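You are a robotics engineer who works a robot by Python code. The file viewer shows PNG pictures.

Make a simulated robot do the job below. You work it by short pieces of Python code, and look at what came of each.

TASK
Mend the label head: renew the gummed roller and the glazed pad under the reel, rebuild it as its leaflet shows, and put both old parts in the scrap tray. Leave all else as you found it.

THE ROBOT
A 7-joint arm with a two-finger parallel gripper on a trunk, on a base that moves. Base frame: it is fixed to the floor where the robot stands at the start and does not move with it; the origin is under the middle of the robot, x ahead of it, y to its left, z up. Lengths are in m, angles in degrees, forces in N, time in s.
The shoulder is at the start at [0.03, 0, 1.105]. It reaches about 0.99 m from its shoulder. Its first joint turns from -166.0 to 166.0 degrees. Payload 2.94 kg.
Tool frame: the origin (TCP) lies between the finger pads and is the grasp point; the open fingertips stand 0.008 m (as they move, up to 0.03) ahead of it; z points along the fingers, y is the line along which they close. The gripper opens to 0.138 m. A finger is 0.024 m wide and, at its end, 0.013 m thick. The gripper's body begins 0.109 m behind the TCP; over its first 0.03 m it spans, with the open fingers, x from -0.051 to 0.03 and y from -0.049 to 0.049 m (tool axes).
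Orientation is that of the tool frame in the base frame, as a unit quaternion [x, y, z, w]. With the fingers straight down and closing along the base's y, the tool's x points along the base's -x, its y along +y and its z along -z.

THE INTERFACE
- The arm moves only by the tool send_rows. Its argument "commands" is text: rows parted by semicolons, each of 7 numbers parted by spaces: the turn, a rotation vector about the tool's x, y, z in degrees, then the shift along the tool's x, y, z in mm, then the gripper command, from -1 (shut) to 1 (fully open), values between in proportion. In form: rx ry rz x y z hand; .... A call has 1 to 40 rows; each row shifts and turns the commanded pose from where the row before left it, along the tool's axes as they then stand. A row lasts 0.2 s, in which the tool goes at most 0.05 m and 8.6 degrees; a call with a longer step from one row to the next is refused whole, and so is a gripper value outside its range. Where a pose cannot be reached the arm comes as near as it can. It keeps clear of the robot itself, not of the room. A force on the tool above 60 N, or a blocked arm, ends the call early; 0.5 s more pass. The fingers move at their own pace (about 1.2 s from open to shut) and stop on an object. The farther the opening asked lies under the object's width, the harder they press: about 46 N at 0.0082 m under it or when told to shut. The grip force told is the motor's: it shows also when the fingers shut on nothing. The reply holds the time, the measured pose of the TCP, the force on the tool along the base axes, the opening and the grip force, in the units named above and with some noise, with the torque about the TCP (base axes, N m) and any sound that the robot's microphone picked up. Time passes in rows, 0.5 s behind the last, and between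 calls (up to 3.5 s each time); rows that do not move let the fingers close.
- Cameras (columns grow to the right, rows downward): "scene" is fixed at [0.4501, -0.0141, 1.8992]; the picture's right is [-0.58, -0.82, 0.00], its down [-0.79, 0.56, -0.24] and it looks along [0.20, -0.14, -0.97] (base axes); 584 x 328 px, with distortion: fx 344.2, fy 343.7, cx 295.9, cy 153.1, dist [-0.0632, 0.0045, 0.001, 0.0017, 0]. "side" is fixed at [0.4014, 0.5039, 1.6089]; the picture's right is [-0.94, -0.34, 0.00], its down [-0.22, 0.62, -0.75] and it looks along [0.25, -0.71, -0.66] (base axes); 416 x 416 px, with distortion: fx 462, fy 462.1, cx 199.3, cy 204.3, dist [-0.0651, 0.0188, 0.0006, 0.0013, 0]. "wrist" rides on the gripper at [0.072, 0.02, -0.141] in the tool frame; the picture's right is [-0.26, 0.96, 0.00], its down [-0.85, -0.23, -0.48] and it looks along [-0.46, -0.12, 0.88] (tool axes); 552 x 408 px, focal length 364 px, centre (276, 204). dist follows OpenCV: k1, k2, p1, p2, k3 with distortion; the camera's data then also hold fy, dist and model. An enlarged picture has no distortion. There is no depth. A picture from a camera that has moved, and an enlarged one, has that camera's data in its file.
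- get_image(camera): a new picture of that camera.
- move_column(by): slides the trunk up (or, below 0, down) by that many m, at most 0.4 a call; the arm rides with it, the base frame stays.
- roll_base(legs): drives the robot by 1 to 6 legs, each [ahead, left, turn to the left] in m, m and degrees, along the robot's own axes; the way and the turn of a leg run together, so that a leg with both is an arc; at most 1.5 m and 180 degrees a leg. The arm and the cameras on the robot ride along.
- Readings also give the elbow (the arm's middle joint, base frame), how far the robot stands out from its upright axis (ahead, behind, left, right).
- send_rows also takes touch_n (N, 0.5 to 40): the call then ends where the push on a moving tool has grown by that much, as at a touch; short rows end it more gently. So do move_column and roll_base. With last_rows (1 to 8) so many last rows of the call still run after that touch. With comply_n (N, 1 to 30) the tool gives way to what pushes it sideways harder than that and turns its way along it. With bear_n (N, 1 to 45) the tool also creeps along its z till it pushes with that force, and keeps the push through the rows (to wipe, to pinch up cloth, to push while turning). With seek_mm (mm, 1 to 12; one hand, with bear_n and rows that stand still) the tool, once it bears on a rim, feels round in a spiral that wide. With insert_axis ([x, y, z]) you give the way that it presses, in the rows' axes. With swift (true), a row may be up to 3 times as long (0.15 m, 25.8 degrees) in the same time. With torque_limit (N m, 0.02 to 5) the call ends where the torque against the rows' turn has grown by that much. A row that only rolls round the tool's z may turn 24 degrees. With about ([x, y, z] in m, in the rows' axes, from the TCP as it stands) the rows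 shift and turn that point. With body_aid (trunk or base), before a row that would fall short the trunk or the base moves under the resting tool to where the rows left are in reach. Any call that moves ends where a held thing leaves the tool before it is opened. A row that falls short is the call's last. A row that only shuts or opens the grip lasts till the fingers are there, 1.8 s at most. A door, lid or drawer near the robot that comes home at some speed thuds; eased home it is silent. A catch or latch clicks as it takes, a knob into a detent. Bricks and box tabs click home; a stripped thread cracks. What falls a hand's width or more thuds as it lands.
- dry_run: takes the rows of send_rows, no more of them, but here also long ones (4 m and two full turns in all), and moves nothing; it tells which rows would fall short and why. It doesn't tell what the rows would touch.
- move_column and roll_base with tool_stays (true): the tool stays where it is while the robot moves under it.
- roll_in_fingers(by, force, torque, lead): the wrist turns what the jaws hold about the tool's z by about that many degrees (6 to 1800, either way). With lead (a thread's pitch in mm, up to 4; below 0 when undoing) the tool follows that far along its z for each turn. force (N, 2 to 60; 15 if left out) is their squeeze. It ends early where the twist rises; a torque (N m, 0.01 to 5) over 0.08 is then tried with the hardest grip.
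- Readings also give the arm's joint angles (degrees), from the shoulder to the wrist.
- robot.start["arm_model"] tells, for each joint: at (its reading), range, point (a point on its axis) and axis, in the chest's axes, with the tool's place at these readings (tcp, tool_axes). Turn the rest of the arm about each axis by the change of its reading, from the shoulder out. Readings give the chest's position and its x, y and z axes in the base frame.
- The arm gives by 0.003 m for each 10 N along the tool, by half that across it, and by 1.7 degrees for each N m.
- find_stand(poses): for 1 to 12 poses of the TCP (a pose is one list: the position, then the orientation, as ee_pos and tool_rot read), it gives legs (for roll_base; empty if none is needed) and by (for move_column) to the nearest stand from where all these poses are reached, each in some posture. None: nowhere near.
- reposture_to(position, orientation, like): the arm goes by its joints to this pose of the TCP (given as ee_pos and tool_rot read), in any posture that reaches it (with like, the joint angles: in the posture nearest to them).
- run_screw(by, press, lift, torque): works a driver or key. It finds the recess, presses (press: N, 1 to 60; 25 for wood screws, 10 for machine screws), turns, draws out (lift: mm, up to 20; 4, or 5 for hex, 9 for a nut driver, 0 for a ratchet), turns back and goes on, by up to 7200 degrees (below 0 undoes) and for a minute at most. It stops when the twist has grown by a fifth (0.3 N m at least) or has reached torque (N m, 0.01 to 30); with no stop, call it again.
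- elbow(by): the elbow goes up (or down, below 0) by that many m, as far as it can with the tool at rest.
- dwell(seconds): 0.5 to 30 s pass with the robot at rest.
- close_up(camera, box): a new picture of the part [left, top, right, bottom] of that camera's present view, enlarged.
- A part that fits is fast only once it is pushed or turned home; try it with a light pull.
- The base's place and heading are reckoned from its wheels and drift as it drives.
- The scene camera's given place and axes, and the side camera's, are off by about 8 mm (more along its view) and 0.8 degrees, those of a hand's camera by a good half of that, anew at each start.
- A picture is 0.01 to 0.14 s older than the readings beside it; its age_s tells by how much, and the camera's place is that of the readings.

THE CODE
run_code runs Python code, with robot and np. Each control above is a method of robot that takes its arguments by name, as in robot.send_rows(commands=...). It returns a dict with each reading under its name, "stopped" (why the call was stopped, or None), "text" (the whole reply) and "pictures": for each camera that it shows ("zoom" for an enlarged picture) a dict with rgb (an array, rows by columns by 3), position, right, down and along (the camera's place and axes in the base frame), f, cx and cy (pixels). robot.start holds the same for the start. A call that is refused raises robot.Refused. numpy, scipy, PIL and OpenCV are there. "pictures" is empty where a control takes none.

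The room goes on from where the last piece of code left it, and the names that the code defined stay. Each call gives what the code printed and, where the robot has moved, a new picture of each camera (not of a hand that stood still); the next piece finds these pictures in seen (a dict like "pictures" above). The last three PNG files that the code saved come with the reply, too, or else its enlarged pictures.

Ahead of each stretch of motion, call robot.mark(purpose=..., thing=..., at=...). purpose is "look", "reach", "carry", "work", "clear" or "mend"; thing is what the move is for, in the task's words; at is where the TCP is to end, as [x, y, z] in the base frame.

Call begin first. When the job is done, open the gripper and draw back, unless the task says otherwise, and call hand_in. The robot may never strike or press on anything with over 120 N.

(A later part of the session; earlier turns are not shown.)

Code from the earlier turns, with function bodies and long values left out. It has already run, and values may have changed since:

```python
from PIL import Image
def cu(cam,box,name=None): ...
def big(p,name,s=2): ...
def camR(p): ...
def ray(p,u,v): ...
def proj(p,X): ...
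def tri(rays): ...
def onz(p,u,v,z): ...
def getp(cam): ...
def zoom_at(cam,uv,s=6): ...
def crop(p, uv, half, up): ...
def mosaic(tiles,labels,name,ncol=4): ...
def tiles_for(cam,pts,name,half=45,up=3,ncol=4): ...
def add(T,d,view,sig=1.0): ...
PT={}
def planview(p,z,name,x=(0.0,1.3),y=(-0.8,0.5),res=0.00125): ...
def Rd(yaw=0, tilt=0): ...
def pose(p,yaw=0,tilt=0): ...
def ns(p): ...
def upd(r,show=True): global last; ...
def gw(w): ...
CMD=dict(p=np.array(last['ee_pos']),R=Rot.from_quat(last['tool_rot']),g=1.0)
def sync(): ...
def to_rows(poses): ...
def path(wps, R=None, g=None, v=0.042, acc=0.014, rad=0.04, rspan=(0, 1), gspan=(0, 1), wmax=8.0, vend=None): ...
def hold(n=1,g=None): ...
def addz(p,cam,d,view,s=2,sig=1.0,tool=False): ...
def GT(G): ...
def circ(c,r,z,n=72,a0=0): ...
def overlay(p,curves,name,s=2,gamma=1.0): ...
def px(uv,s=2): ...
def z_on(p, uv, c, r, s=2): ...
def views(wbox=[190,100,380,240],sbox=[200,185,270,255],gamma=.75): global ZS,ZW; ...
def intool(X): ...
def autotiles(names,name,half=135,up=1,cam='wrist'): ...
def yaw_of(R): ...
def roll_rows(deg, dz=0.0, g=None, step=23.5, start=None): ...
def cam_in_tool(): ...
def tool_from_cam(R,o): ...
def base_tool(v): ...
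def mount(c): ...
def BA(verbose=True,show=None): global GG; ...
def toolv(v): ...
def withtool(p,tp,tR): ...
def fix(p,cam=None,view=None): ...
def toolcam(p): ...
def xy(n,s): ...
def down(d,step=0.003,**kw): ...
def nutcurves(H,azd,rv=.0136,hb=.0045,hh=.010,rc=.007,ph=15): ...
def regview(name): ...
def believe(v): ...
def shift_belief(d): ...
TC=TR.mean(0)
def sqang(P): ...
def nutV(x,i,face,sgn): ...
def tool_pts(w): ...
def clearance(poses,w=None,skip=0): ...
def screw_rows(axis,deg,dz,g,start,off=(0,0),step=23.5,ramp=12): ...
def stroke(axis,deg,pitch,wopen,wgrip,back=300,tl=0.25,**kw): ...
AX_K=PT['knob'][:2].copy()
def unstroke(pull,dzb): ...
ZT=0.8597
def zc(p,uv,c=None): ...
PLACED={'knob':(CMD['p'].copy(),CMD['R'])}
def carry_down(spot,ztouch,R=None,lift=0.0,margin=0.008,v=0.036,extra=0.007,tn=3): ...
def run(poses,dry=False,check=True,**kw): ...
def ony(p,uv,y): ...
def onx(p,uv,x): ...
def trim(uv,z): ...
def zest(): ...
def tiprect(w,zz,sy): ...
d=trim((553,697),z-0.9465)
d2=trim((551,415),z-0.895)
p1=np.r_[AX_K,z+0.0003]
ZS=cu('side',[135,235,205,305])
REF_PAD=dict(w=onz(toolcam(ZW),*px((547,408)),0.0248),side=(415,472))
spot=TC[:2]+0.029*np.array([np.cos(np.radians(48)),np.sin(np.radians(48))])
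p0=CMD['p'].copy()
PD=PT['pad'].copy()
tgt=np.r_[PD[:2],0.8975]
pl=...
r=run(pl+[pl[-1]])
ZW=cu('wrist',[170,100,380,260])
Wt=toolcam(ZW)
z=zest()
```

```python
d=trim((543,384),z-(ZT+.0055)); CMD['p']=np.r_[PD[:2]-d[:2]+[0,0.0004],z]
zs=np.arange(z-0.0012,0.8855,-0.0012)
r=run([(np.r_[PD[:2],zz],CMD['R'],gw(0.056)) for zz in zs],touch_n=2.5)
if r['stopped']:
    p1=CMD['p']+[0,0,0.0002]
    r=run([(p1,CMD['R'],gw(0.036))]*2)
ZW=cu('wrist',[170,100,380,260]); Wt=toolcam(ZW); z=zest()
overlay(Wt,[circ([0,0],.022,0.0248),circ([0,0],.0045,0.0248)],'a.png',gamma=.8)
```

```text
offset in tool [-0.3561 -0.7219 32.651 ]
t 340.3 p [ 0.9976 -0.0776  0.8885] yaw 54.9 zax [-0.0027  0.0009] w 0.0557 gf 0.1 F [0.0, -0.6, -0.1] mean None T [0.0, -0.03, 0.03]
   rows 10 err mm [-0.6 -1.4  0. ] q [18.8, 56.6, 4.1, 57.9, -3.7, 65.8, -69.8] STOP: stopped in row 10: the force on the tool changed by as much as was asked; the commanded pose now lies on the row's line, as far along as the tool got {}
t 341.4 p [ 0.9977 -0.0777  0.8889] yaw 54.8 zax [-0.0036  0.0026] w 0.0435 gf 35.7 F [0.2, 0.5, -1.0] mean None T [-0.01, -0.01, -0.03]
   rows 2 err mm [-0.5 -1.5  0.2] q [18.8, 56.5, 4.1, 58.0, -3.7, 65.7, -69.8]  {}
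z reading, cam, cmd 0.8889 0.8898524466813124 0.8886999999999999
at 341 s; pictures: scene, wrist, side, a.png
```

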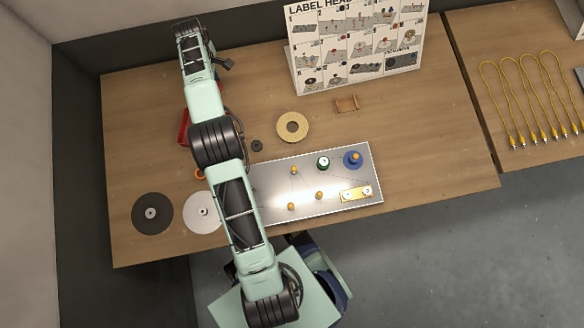

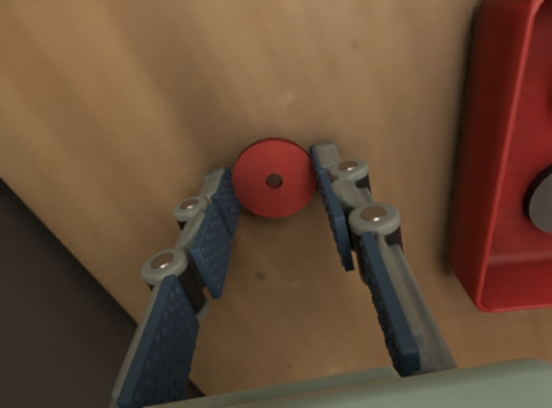

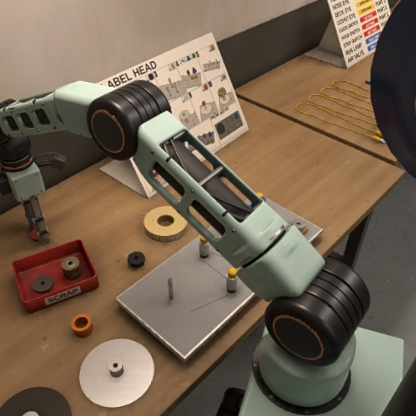

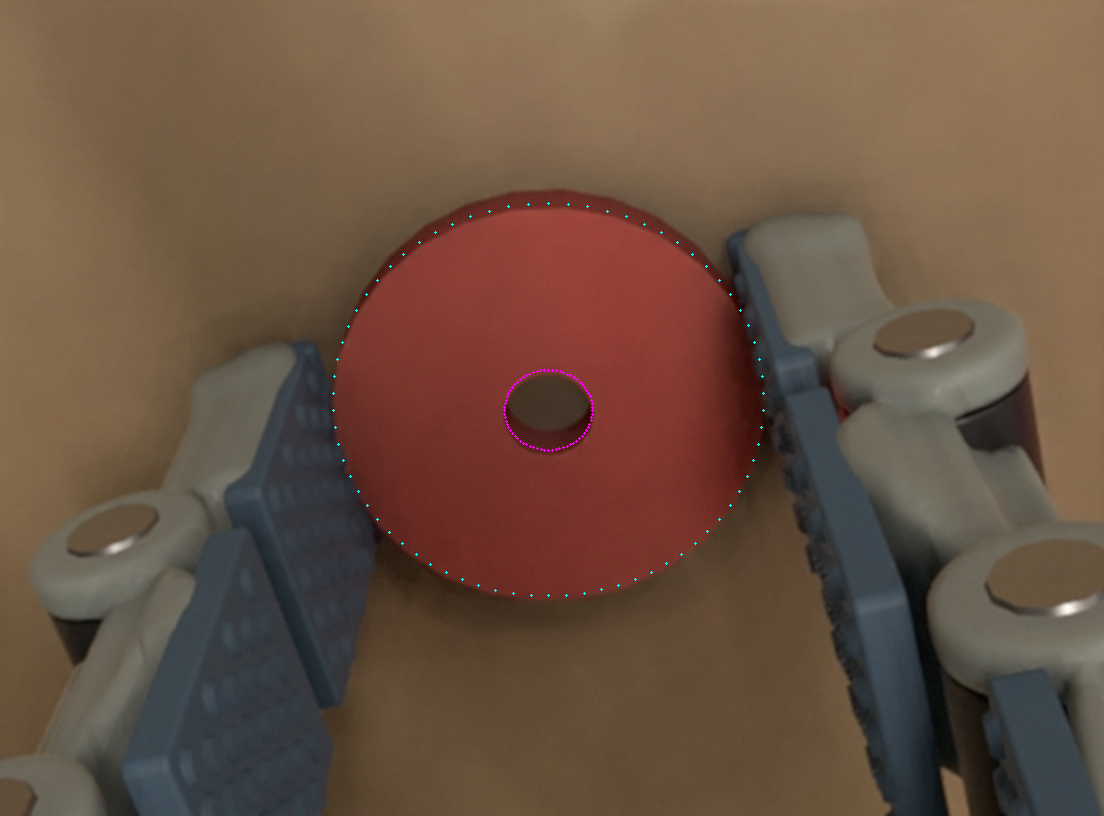

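```python
shift_belief([-0.0002,-0.0007,0.0005]); p0=CMD['p'].copy()
tgt=np.r_[AX_K,0.9825]
pl=path([p0+[-0.005,0,0.075],np.r_[AX_K+[0.045,-0.01],0.993],np.r_[AX_K,0.990],tgt],R=Rd(75),rspan=(0.15,0.7),rad=0.035,v=0.036,acc=0.008,vend=0.007)
robot.mark(purpose='carry',thing='new pad',at=list(np.r_[AX_K,0.92]))
r=run(pl+[pl[-1]]*2)
ZS=cu('side',[135,235,205,305]); ZW=cu('wrist',[225,125,325,215]); big(ZS,'a.png'); big(ZW,'b.png')
```

```text
t 345.3 p [0.6342 0.008  0.9825] yaw 74.9 zax [0.0007 0.0056] w 0.0435 gf 35.9 F [0.2, 0.6, 0.5] mean [-0.26, 0.08, -0.2] T [0.01, 0.01, 0.03]
   rows 19 err mm [-0.8 -0.1  0. ] q [29.9, -5.7, 7.6, 138.3, 1.2, 47.4, -98.1]  {}
at 345 s; pictures: scene, wrist, side, a.png, b.png
```

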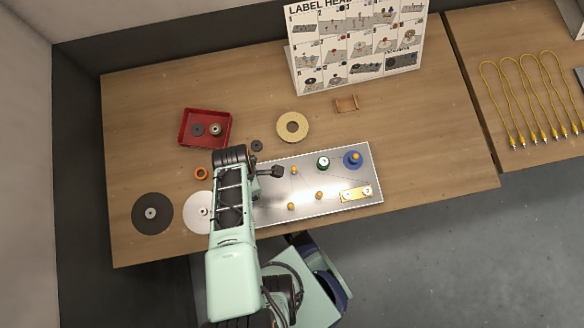

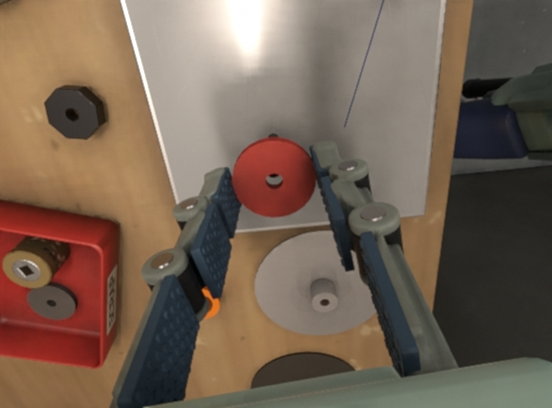

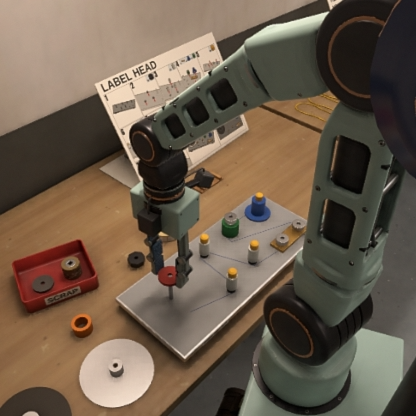

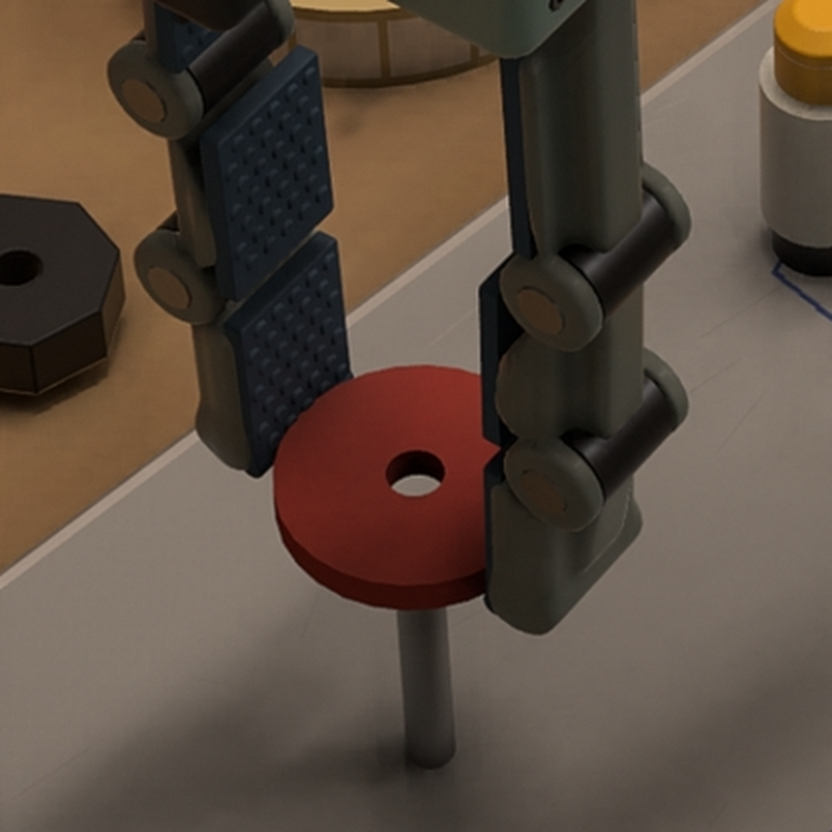

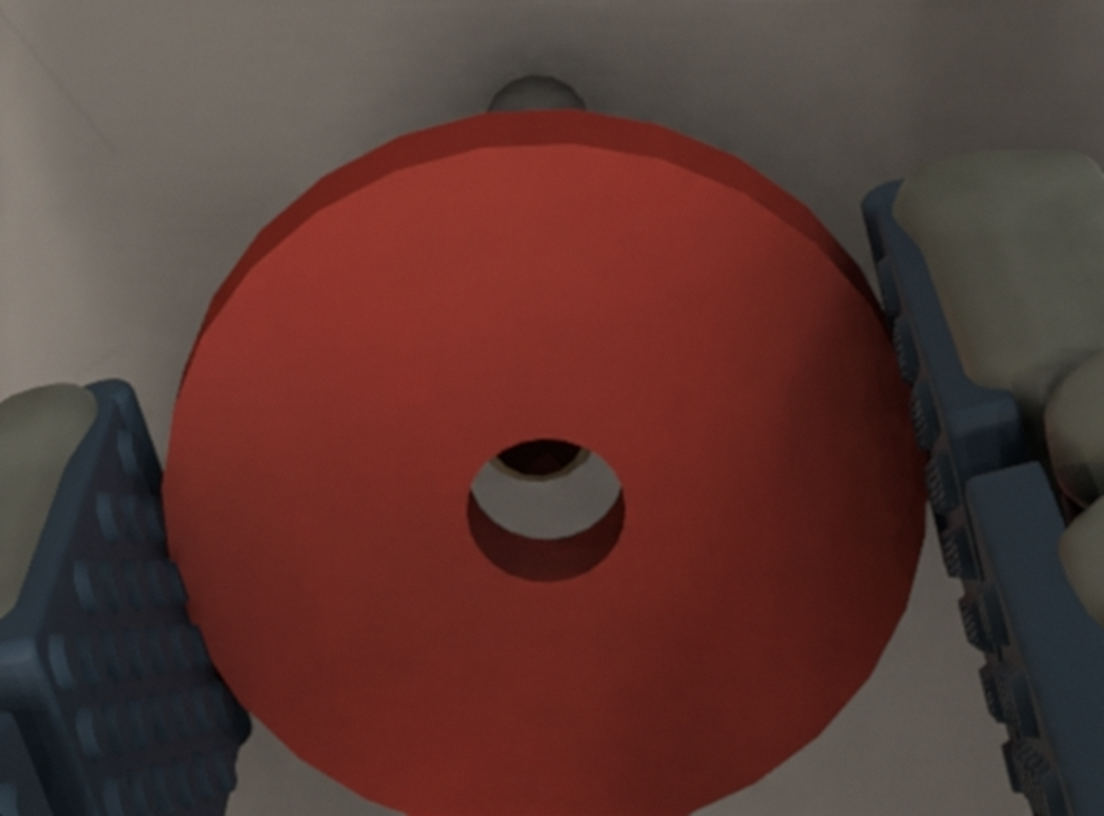

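```python
ty=CMD['R'].as_matrix()[:,1]; shift_belief(ty*0.00025)
def lower_to(zend,ztouch,tn,fast=0.0048,slow=0.0018,z_slow=None):
    z=CMD['p'][2]; zs=[]
    while z>zend:
        z-= slow if (z<ztouch+0.005 or (z_slow and z_slow[0]<z<z_slow[1])) else fast
        zs.append(z)
    return run([(np.r_[AX_K,zz],CMD['R'],CMD['g']) for zz in zs],touch_n=tn)
r=lower_to(0.915,0.9195,4,z_slow=(0.972,0.99))
ZS=cu('side',[140,262,205,327]); ZW=cu('wrist',[170,100,380,260]); big(ZS,'a.png'); big(ZW,'b.png')
```

```text
t 349.9 p [0.6364 0.0086 0.9208] yaw 74.9 zax [0.0007 0.0056] w 0.0435 gf 35.6 F [0.3, 0.7, 0.4] mean None T [0.0, -0.02, 0.02]
   rows 21 err mm [1.4 0.5 0. ] q [29.3, 3.5, 7.6, 142.5, -0.5, 34.1, -96.2] STOP: stopped in row 20: the force on the tool changed by as much as was asked; the commanded pose now lies on the row's line, as far along as the tool got {}
at 350 s; pictures: scene, wrist, side, a.png, b.png
```

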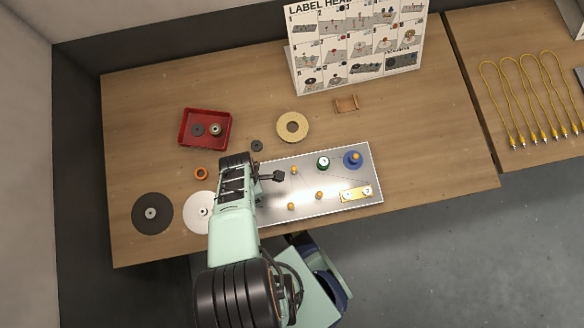

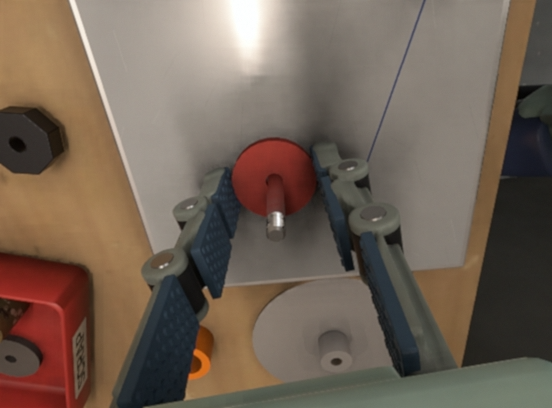

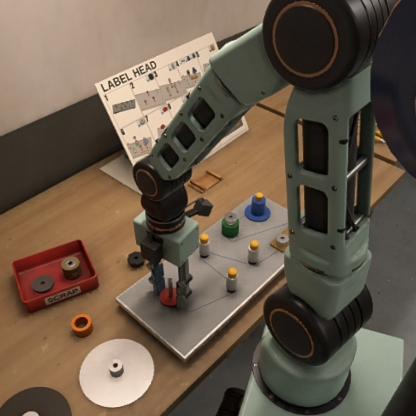

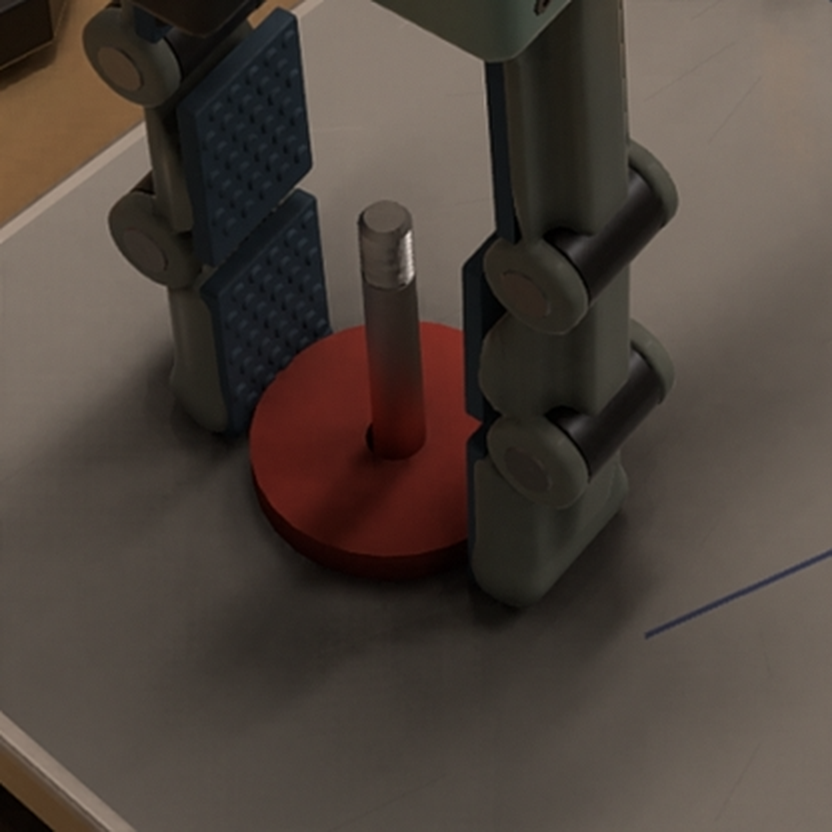

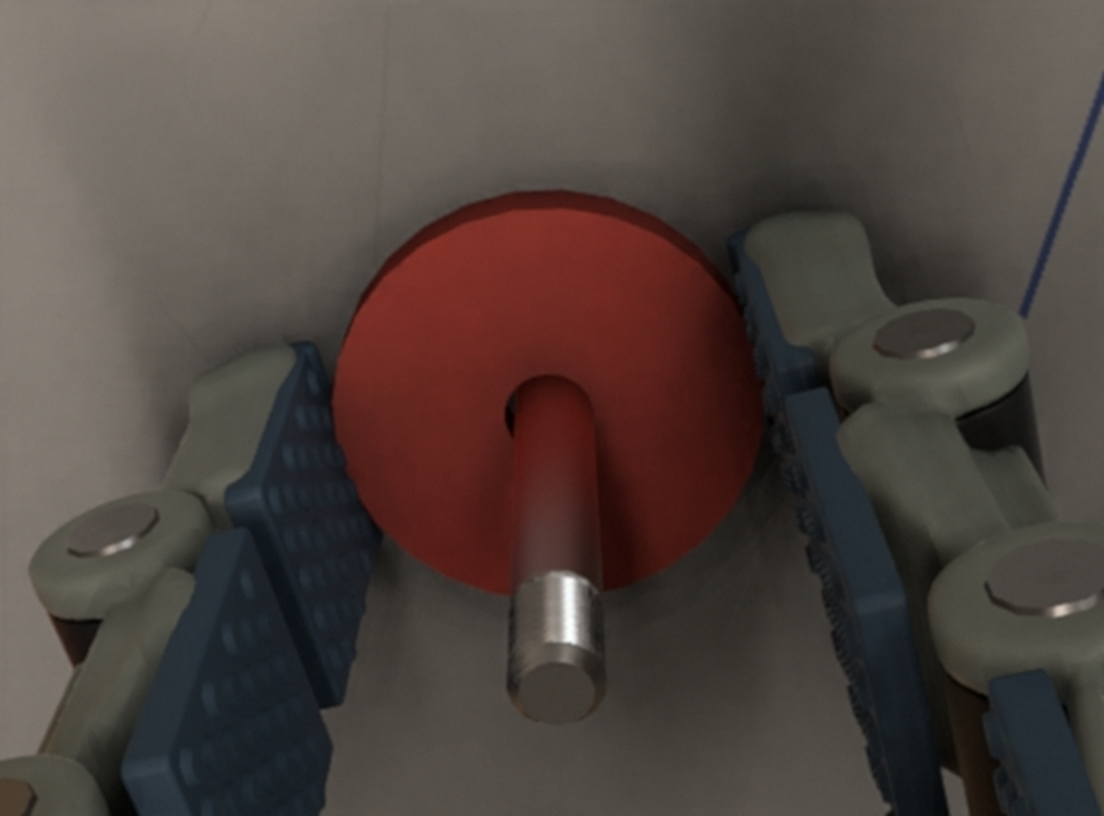

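```python
for k,(p,R) in PLACED.items(): print(k,p,yaw_of(R))
PT['lowH']=np.r_[PLACED['lower'][0][:2],0.8817]; PT['coreH']=np.r_[PLACED['core'][0][:2],0.8815]; PT['knobT']=np.r_[PLACED['knob'][0][:2],0.8775]
TS=autotiles(['lowH','coreH','knobT'],'a.png',half=90,up=2,cam='side')
```

```text
knob [ 0.749  -0.0735  0.8925] 99.99999999999999
upper [0.7614 0.302  0.893 ] 80.0
roll [ 0.7341 -0.1988  0.8843] 74.99999999999999
core [0.7734 0.1118 0.8945] 74.99999999999999
lower [0.6742 0.1706 0.8953] 74.99999999999999
at 350 s; pictures: a.png
```

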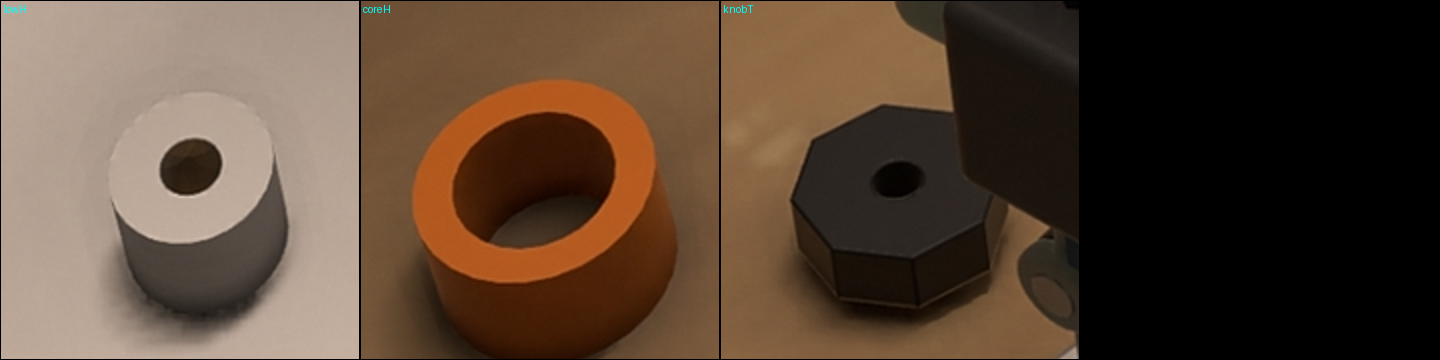

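```python
LOC={}
for k,uv,zz in [('lowH',(191,167),0.8817),('coreH',(534,181),0.8815),('knobT',(897,179),0.8775)]:
    t=fix(TS[k],'side'); LOC[k]=onz(t,*(np.array(uv)-TS[k]['off']),zz); print(k,LOC[k])
shift_belief([0.0006,0.0002,-0.0006]); p0=CMD['p'].copy()
robot.mark(purpose='clear',thing='new pad',at=list(p0+[0,0,0.065]))
r=run(hold(1,gw(0.054)))
tgt=np.r_[LOC['lowH'][:2],0.8962]
pl=path([np.r_[p0[:2],0.988],np.r_[xy(0.592,0.33),0.988],np.r_[tgt[:2],0.962],tgt],g=gw(0.040),gspan=(0.35,0.7),rad=0.022,v=0.034,acc=0.012,vend=0.007)
print(clearance(pl))
robot.mark(purpose='reach',thing="reel's lower flange",at=list(tgt))
r=run(pl+[pl[-1]])
ZW=cu('wrist',[180,120,370,260]); Wt=toolcam(ZW); z=zest()
overlay(Wt,[circ([0,0],.012,z-0.8817),circ([0,0],.0045,z-0.8817)],'a.png',gamma=.9)
ZS=cu('side',[140,265,205,330]); overlay(fix(ZS,'side'),[circ(AX_K,.022,0.895)],'b.png')
```

```text
lowH [0.6739 0.1681 0.8817]
coreH [0.7743 0.1121 0.8815]
knobT [ 0.7498 -0.0735  0.8775]
t 350.4 p [0.6364 0.0086 0.9207] yaw 74.9 zax [0.0007 0.0056] w 0.0537 gf 0.1 F [-0.3, 0.2, -0.3] mean [0.19, 0.09, 0.28] T [-0.02, -0.01, 0.0]
   rows 1 err mm [0.8 0.3 0.5] q [29.3, 3.5, 7.6, 142.5, -0.5, 34.1, -96.2]  {}
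[[ 39  57  86  99  99  94  87  79  63  40  23  12   7]
 [  9  27  56  69  69  64  60  69  76  71  71  70  69]
 [ 25  25  24  21  40  68  97 126 148 135 122 114 111]]
t 353.3 p [0.6728 0.1684 0.8956] yaw 74.9 zax [0.0023 0.0068] w 0.04 gf 0.1 F [1.0, -0.3, 0.0] mean None T [0.04, -0.01, 0.02]
   rows 14 err mm [-1.1  0.3 -0.6] q [10.8, 11.0, 22.5, 139.8, -7.7, 30.1, -56.8]  {}
z reading, cam, cmd 0.8956 0.8966377599196573 0.8962
at 353 s; pictures: scene, wrist, side, a.png, b.png
```

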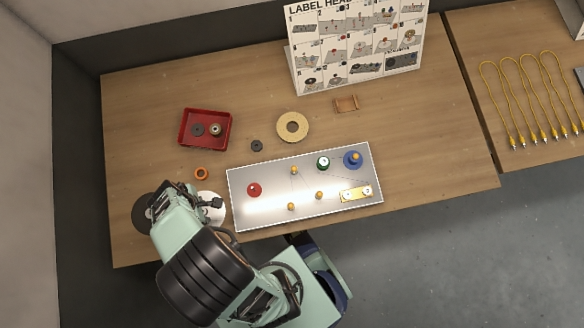

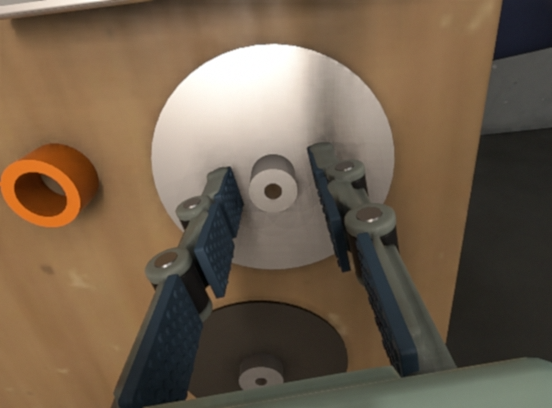

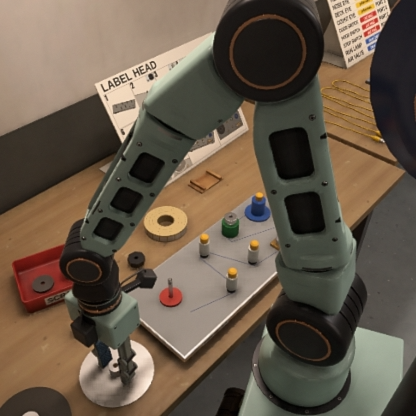

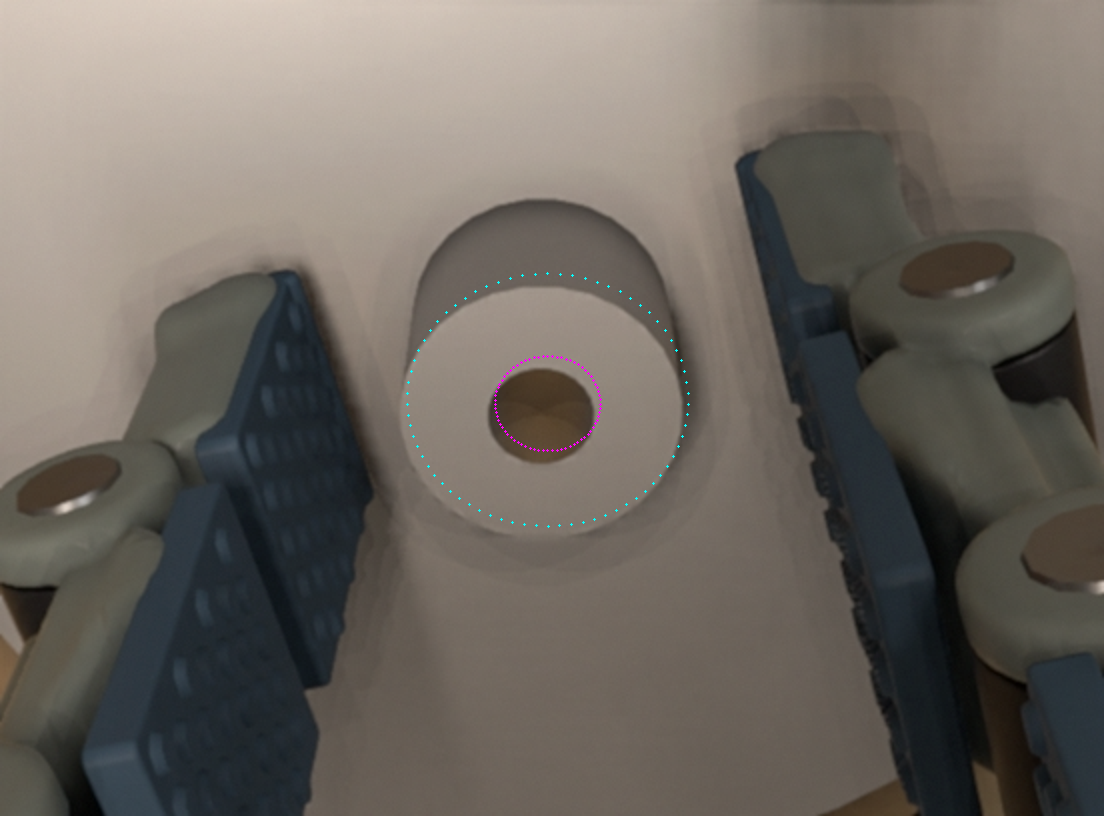

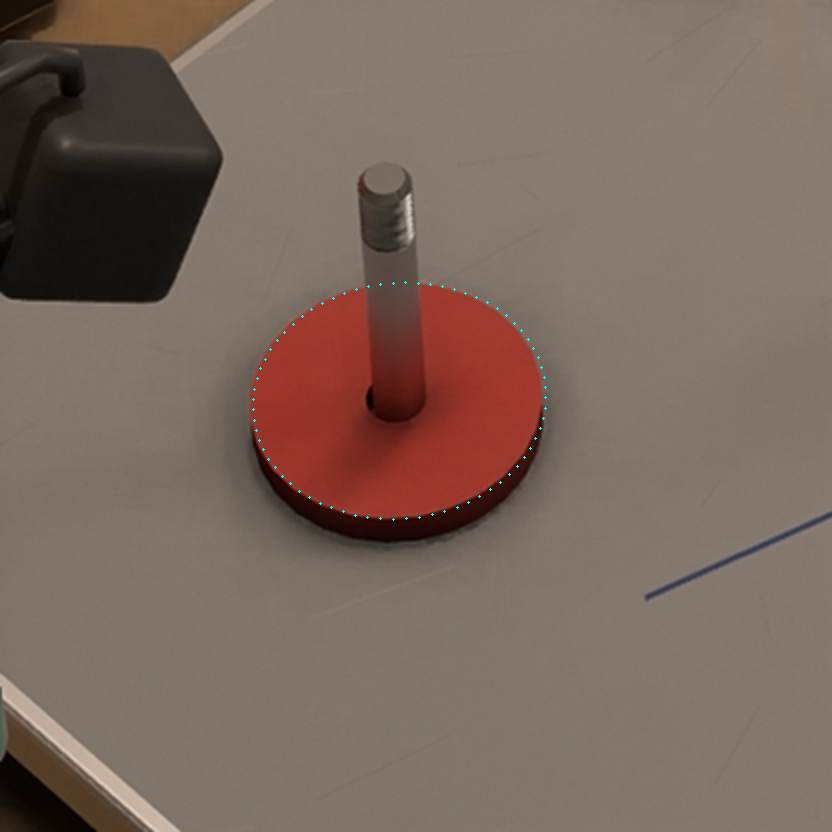

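```python
d=trim((542,415),z-0.8817); p1=CMD['p']+[d[0],d[1],0]
robot.mark(purpose='reach',thing="reel's lower flange",at=list(p1))
r=run([(p1,CMD['R'],gw(0.032)),(p1,CMD['R'],gw(0.016)),(p1,CMD['R'],gw(0.016))])
shift_belief([-0.0005,0,0]); p0=CMD['p'].copy(); tgt=np.r_[AX_K,0.9885]
pl=path([np.r_[p0[:2],0.985],np.r_[xy(0.597,0.335),0.994],np.r_[AX_K,0.992],tgt],rad=0.025,v=0.028,acc=0.009,vend=0.007)
print(np.array([np.r_[ns(q[0]),q[0][2]] for q in pl]))
if r['grasp_force']>15:
    robot.mark(purpose='carry',thing="reel's lower flange",at=list(np.r_[AX_K,0.9315]))
    r=run(pl+[pl[-1]]*2)
WP=robot.get_image(camera='wrist')['pictures']['wrist']
ZS=cu('side',[140,240,200,300]); ZW=cu('wrist',[225,140,325,230]); big(ZS,'a.png'); big(ZW,'b.png')
T14=autotiles(['c_ll','c_ul','cap1','cap2','knobT'],'c.png')
```

```text
offset in tool [-0.8724 -0.7607 14.4351]
t 354.4 p [0.6744 0.1679 0.8956] yaw 74.9 zax [0.0035 0.0052] w 0.0235 gf 35.9 F [-0.2, -0.7, -0.2] mean [-0.15, 0.03, 0.3] T [0.0, 0.02, -0.03]
   rows 3 err mm [-0.4 -0.9 -0.6] q [10.8, 11.1, 22.5, 139.6, -7.8, 30.1, -56.7]  {}
[[0.5489 0.4265 0.9021]
 [0.5489 0.4265 0.9163]
 [0.5489 0.4265 0.939 ]
 [0.5491 0.4262 0.965 ]
 [0.5558 0.4134 0.985 ]
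 [0.5678 0.3906 0.9885]
 [0.5799 0.3676 0.9908]
 [0.5906 0.344  0.9929]
 [0.5921 0.3182 0.9935]
 [0.5862 0.2948 0.9929]
 [0.5816 0.2778 0.9922]
 [0.5788 0.2672 0.9908]
 [0.5778 0.2636 0.9885]]
t 357.6 p [0.6366 0.007  0.9877] yaw 75.0 zax [-0.0012  0.0016] w 0.0235 gf 36.0 F [-0.7, 0.6, -0.7] mean [-0.28, -0.23, -1.37] T [0.0, -0.04, 0.0]
   rows 15 err mm [ 1.6 -1.1 -0.8] q [27.1, -6.0, 4.9, 137.6, 0.8, 48.5, -97.7]  {}
at 358 s; pictures: scene, wrist, side, a.png, b.png, c.png
```

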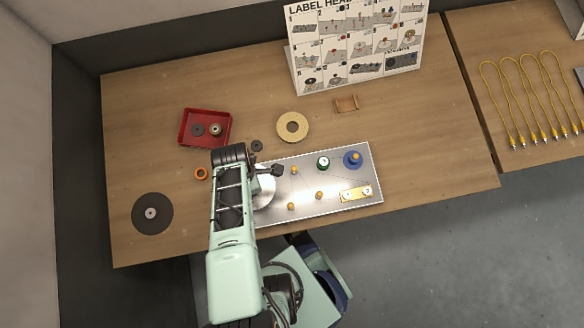

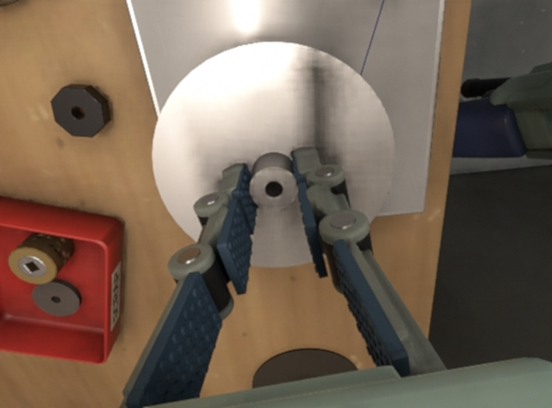

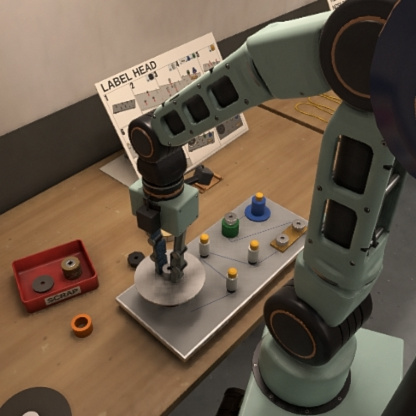

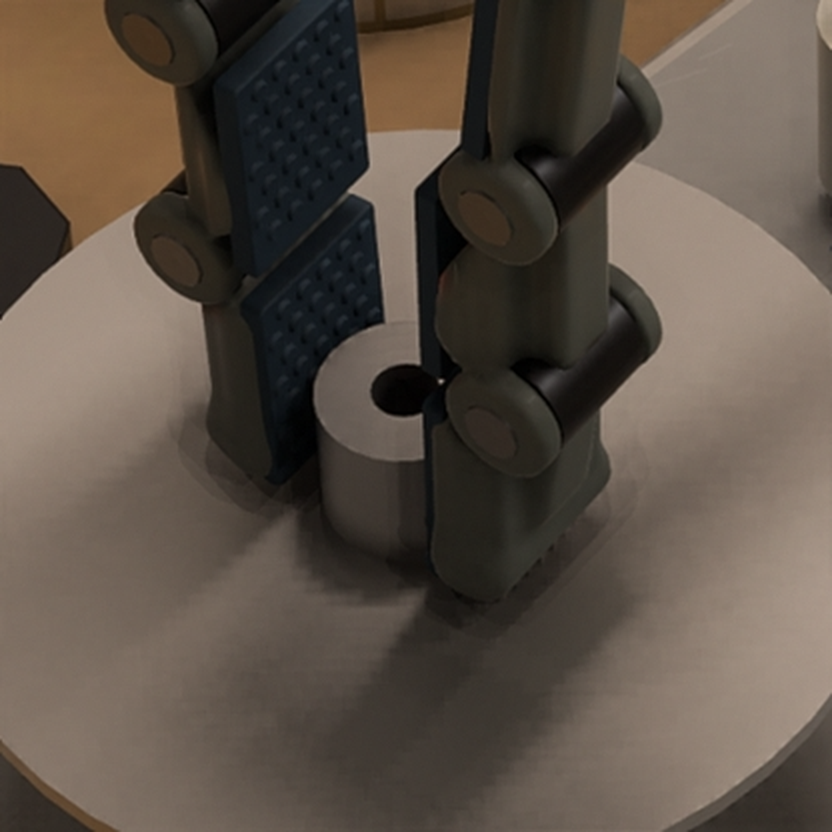

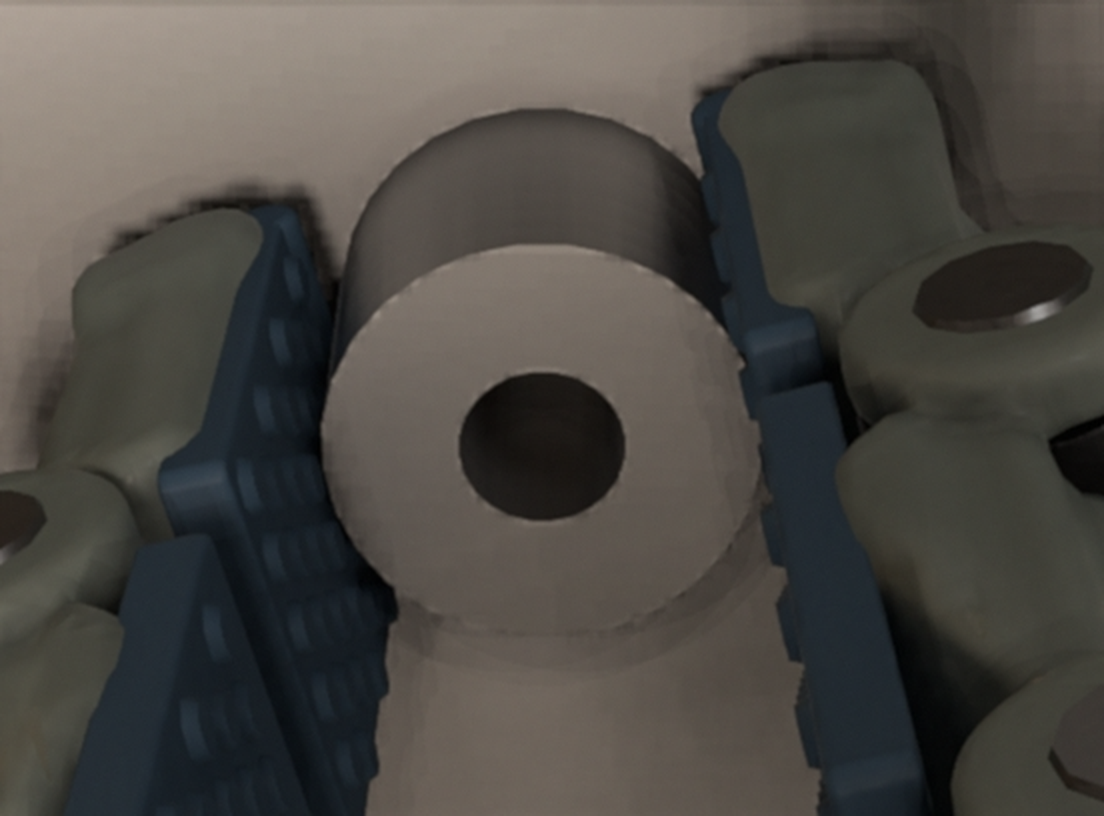

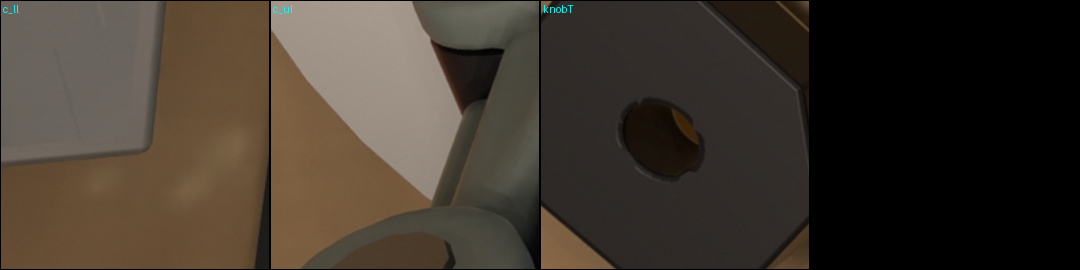

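```python
t=T14['c_ll']; a_=t['rgb'].astype(float); a_=np.clip((a_-70)*4,0,255).astype(np.uint8); Image.fromarray(a_).resize((810,810),Image.BICUBIC).save('a.png')
regview('w14'); add(TS,dict(knobT=(897,179)),'side'); add(T14,dict(knobT=(661,139)),'w14',sig=1.5)
addz(ZS,'side',{'lh2':(405,390)},'side'); addz(ZW,'wrist',{'lh2':(542,446)},'w14',sig=1.5); PT['lh2']=np.r_[AX_K,0.974]
BA(show=['lh2','spin','knob','knobT'])
p,R=toolv('w14'); print(p,R[:,2],R.T@(PT['lh2']-p)*1000)
```

```text
cost 38.8277734925432 161 G [ 0.0018  0.0013 -0.0008]
scene [1.7387 4.2999 1.5795] [ 0.3032 -0.1691  0.0703] sd [1.985  2.5887 1.2975]
side [ 6.0044  2.0073 -0.4869] [ 0.0642 -0.1287  0.1195] sd [1.6897 1.9512 1.4735]
wrist [-0.412  -1.3867 -8.0594] [-0.1856  0.3295 -0.1571] sd [0.1771 0.3083 0.4584]
knob [0.6352 0.0081 0.9542] [0.2878 0.3105 0.406 ]
spin [0.6353 0.0083 0.9464] [0.4191 0.4672 0.8341]
knobT [ 0.7504 -0.074   0.877 ] [0.719  0.6425 1.1082]
lh2 [0.636  0.0065 0.9743] [0.3644 0.4233 0.7064]
[0.6359 0.0067 0.9884] [-0.0009  0.0016 -1.    ] [ 0.2588 -0.1088 14.1538]
at 358 s; pictures: a.png
```

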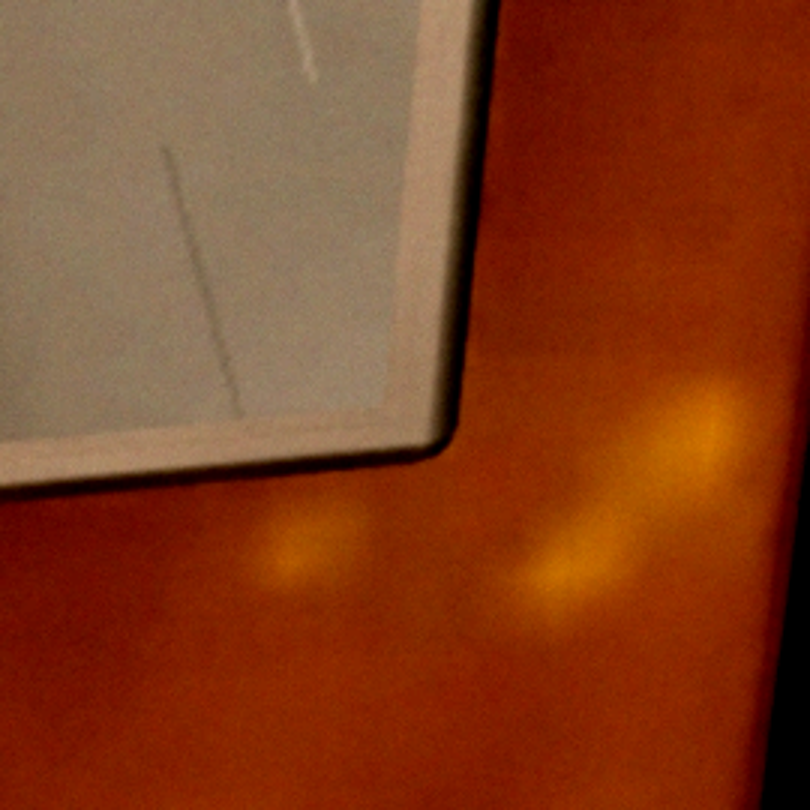

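```python
add(T14,dict(c_ll=(383/3,405/3)),'w14',sig=2)
BA(show=['lh2','spin','knob'])
AX_K=((PT['knob']+PT['spin'])/2)[:2]
p,R=toolv('w14'); CMD['p']=np.r_[PT['lh2'][:2],p[2]]; print(AX_K,CMD['p'])
r=lower_to(0.9265,0.9315,6,z_slow=(0.977,0.995))
ZS=cu('side',[125,245,225,345]); ZW=cu('wrist',[180,120,370,260]); overlay(fix(ZS,'side'),[circ(AX_K,.065,0.8978)],'a.png'); big(ZW,'b.png')
```

```text
cost 39.05598047362936 163 G [ 0.0018  0.0013 -0.0008]
scene [1.6099 4.5204 1.6852] [ 0.3161 -0.162   0.0688] sd [1.9747 2.5633 1.2736]
side [ 6.0149  1.9111 -0.3943] [ 0.0596 -0.1292  0.1195] sd [1.6847 1.9282 1.4607]
wrist [-0.4151 -1.3423 -8.1043] [-0.1836  0.3315 -0.1574] sd [0.1768 0.3012 0.449 ]
knob [0.6352 0.0081 0.9543] [0.2869 0.3027 0.3946]
spin [0.6353 0.0083 0.9465] [0.4164 0.4608 0.8301]
lh2 [0.6359 0.0066 0.9746] [0.3388 0.3621 0.5346]
[0.6352 0.0082] [0.6359 0.0066 0.9886]
t 360.1 p [0.6356 0.0085 0.9717] yaw 75.0 zax [-0.0012  0.0016] w 0.0235 gf 35.1 F [-0.6, 0.2, 1.0] mean None T [-0.05, 0.0, -0.02]
   rows 20 err mm [0.4 0.3 0. ] q [26.7, -4.2, 5.0, 139.3, 0.7, 45.0, -97.1] STOP: stopped in row 10: the force on the tool changed by as much as was asked; the commanded pose now lies on the row's line, as far along as the tool got {}
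at 360 s; pictures: scene, wrist, side, a.png, b.png
```

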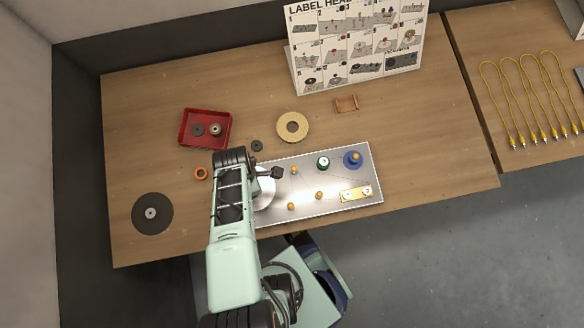

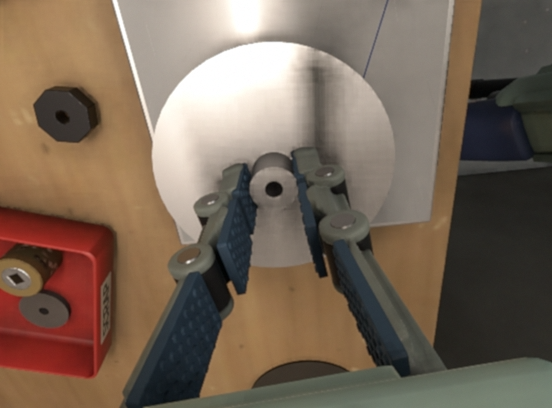

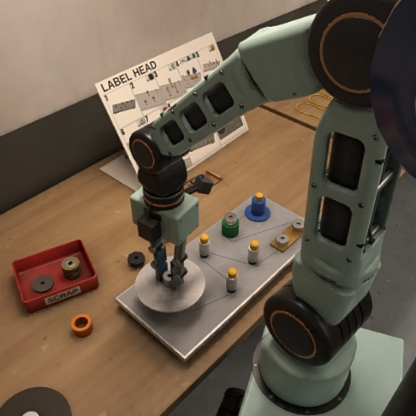

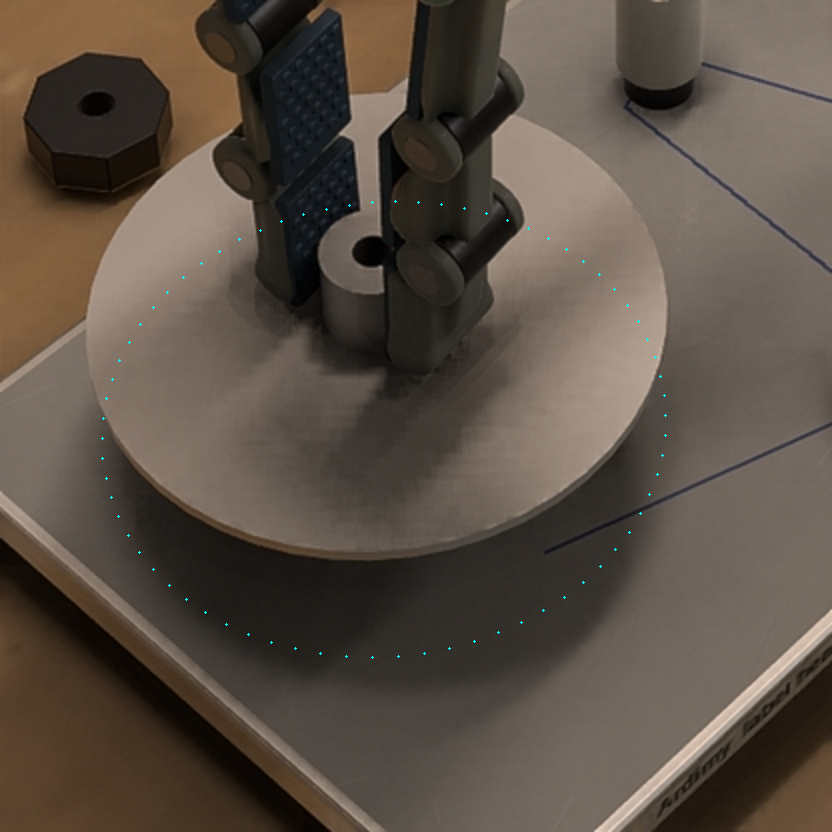

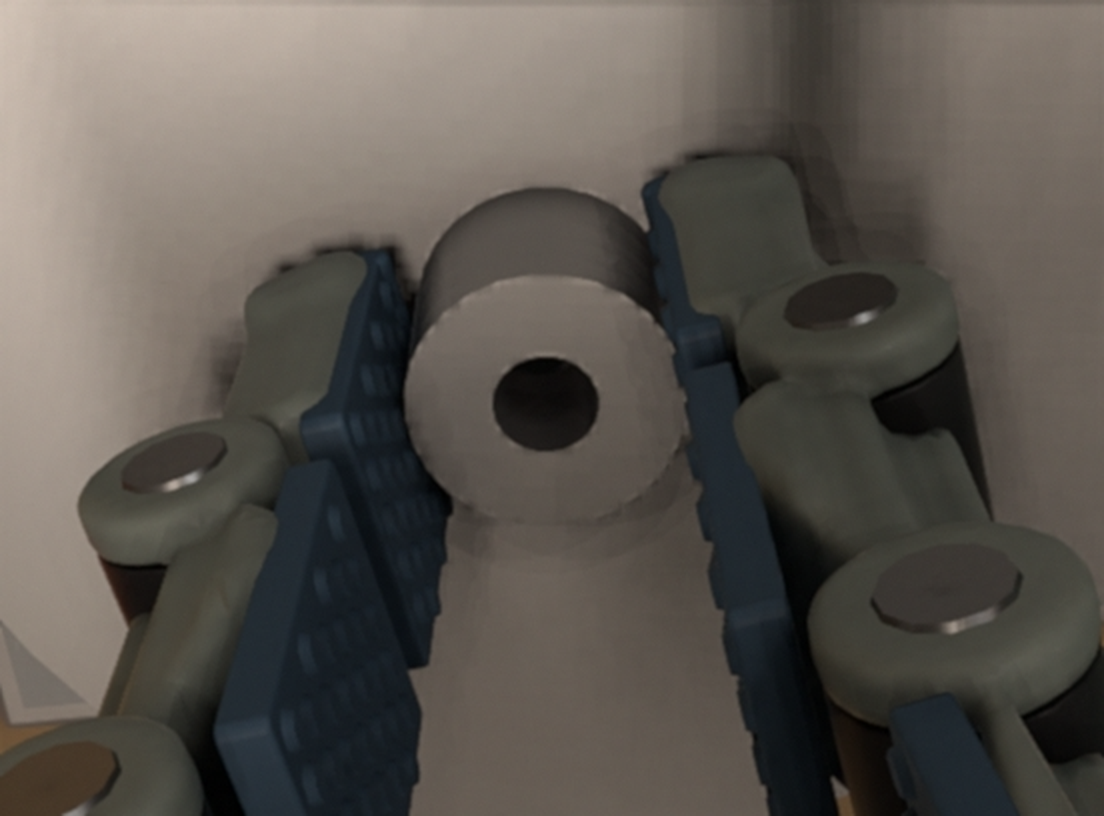

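```python
WP=robot.get_image(camera='wrist')['pictures']['wrist']
ZS=cu('side',[140,245,200,305]); ZW=cu('wrist',[225,140,325,230]); big(ZS,'a.png'); big(ZW,'b.png')
T15=autotiles(['c_ll','c_ul','knobT'],'c.png',half=90,up=2)
```

```text
at 360 s; pictures: a.png, b.png, c.png
```

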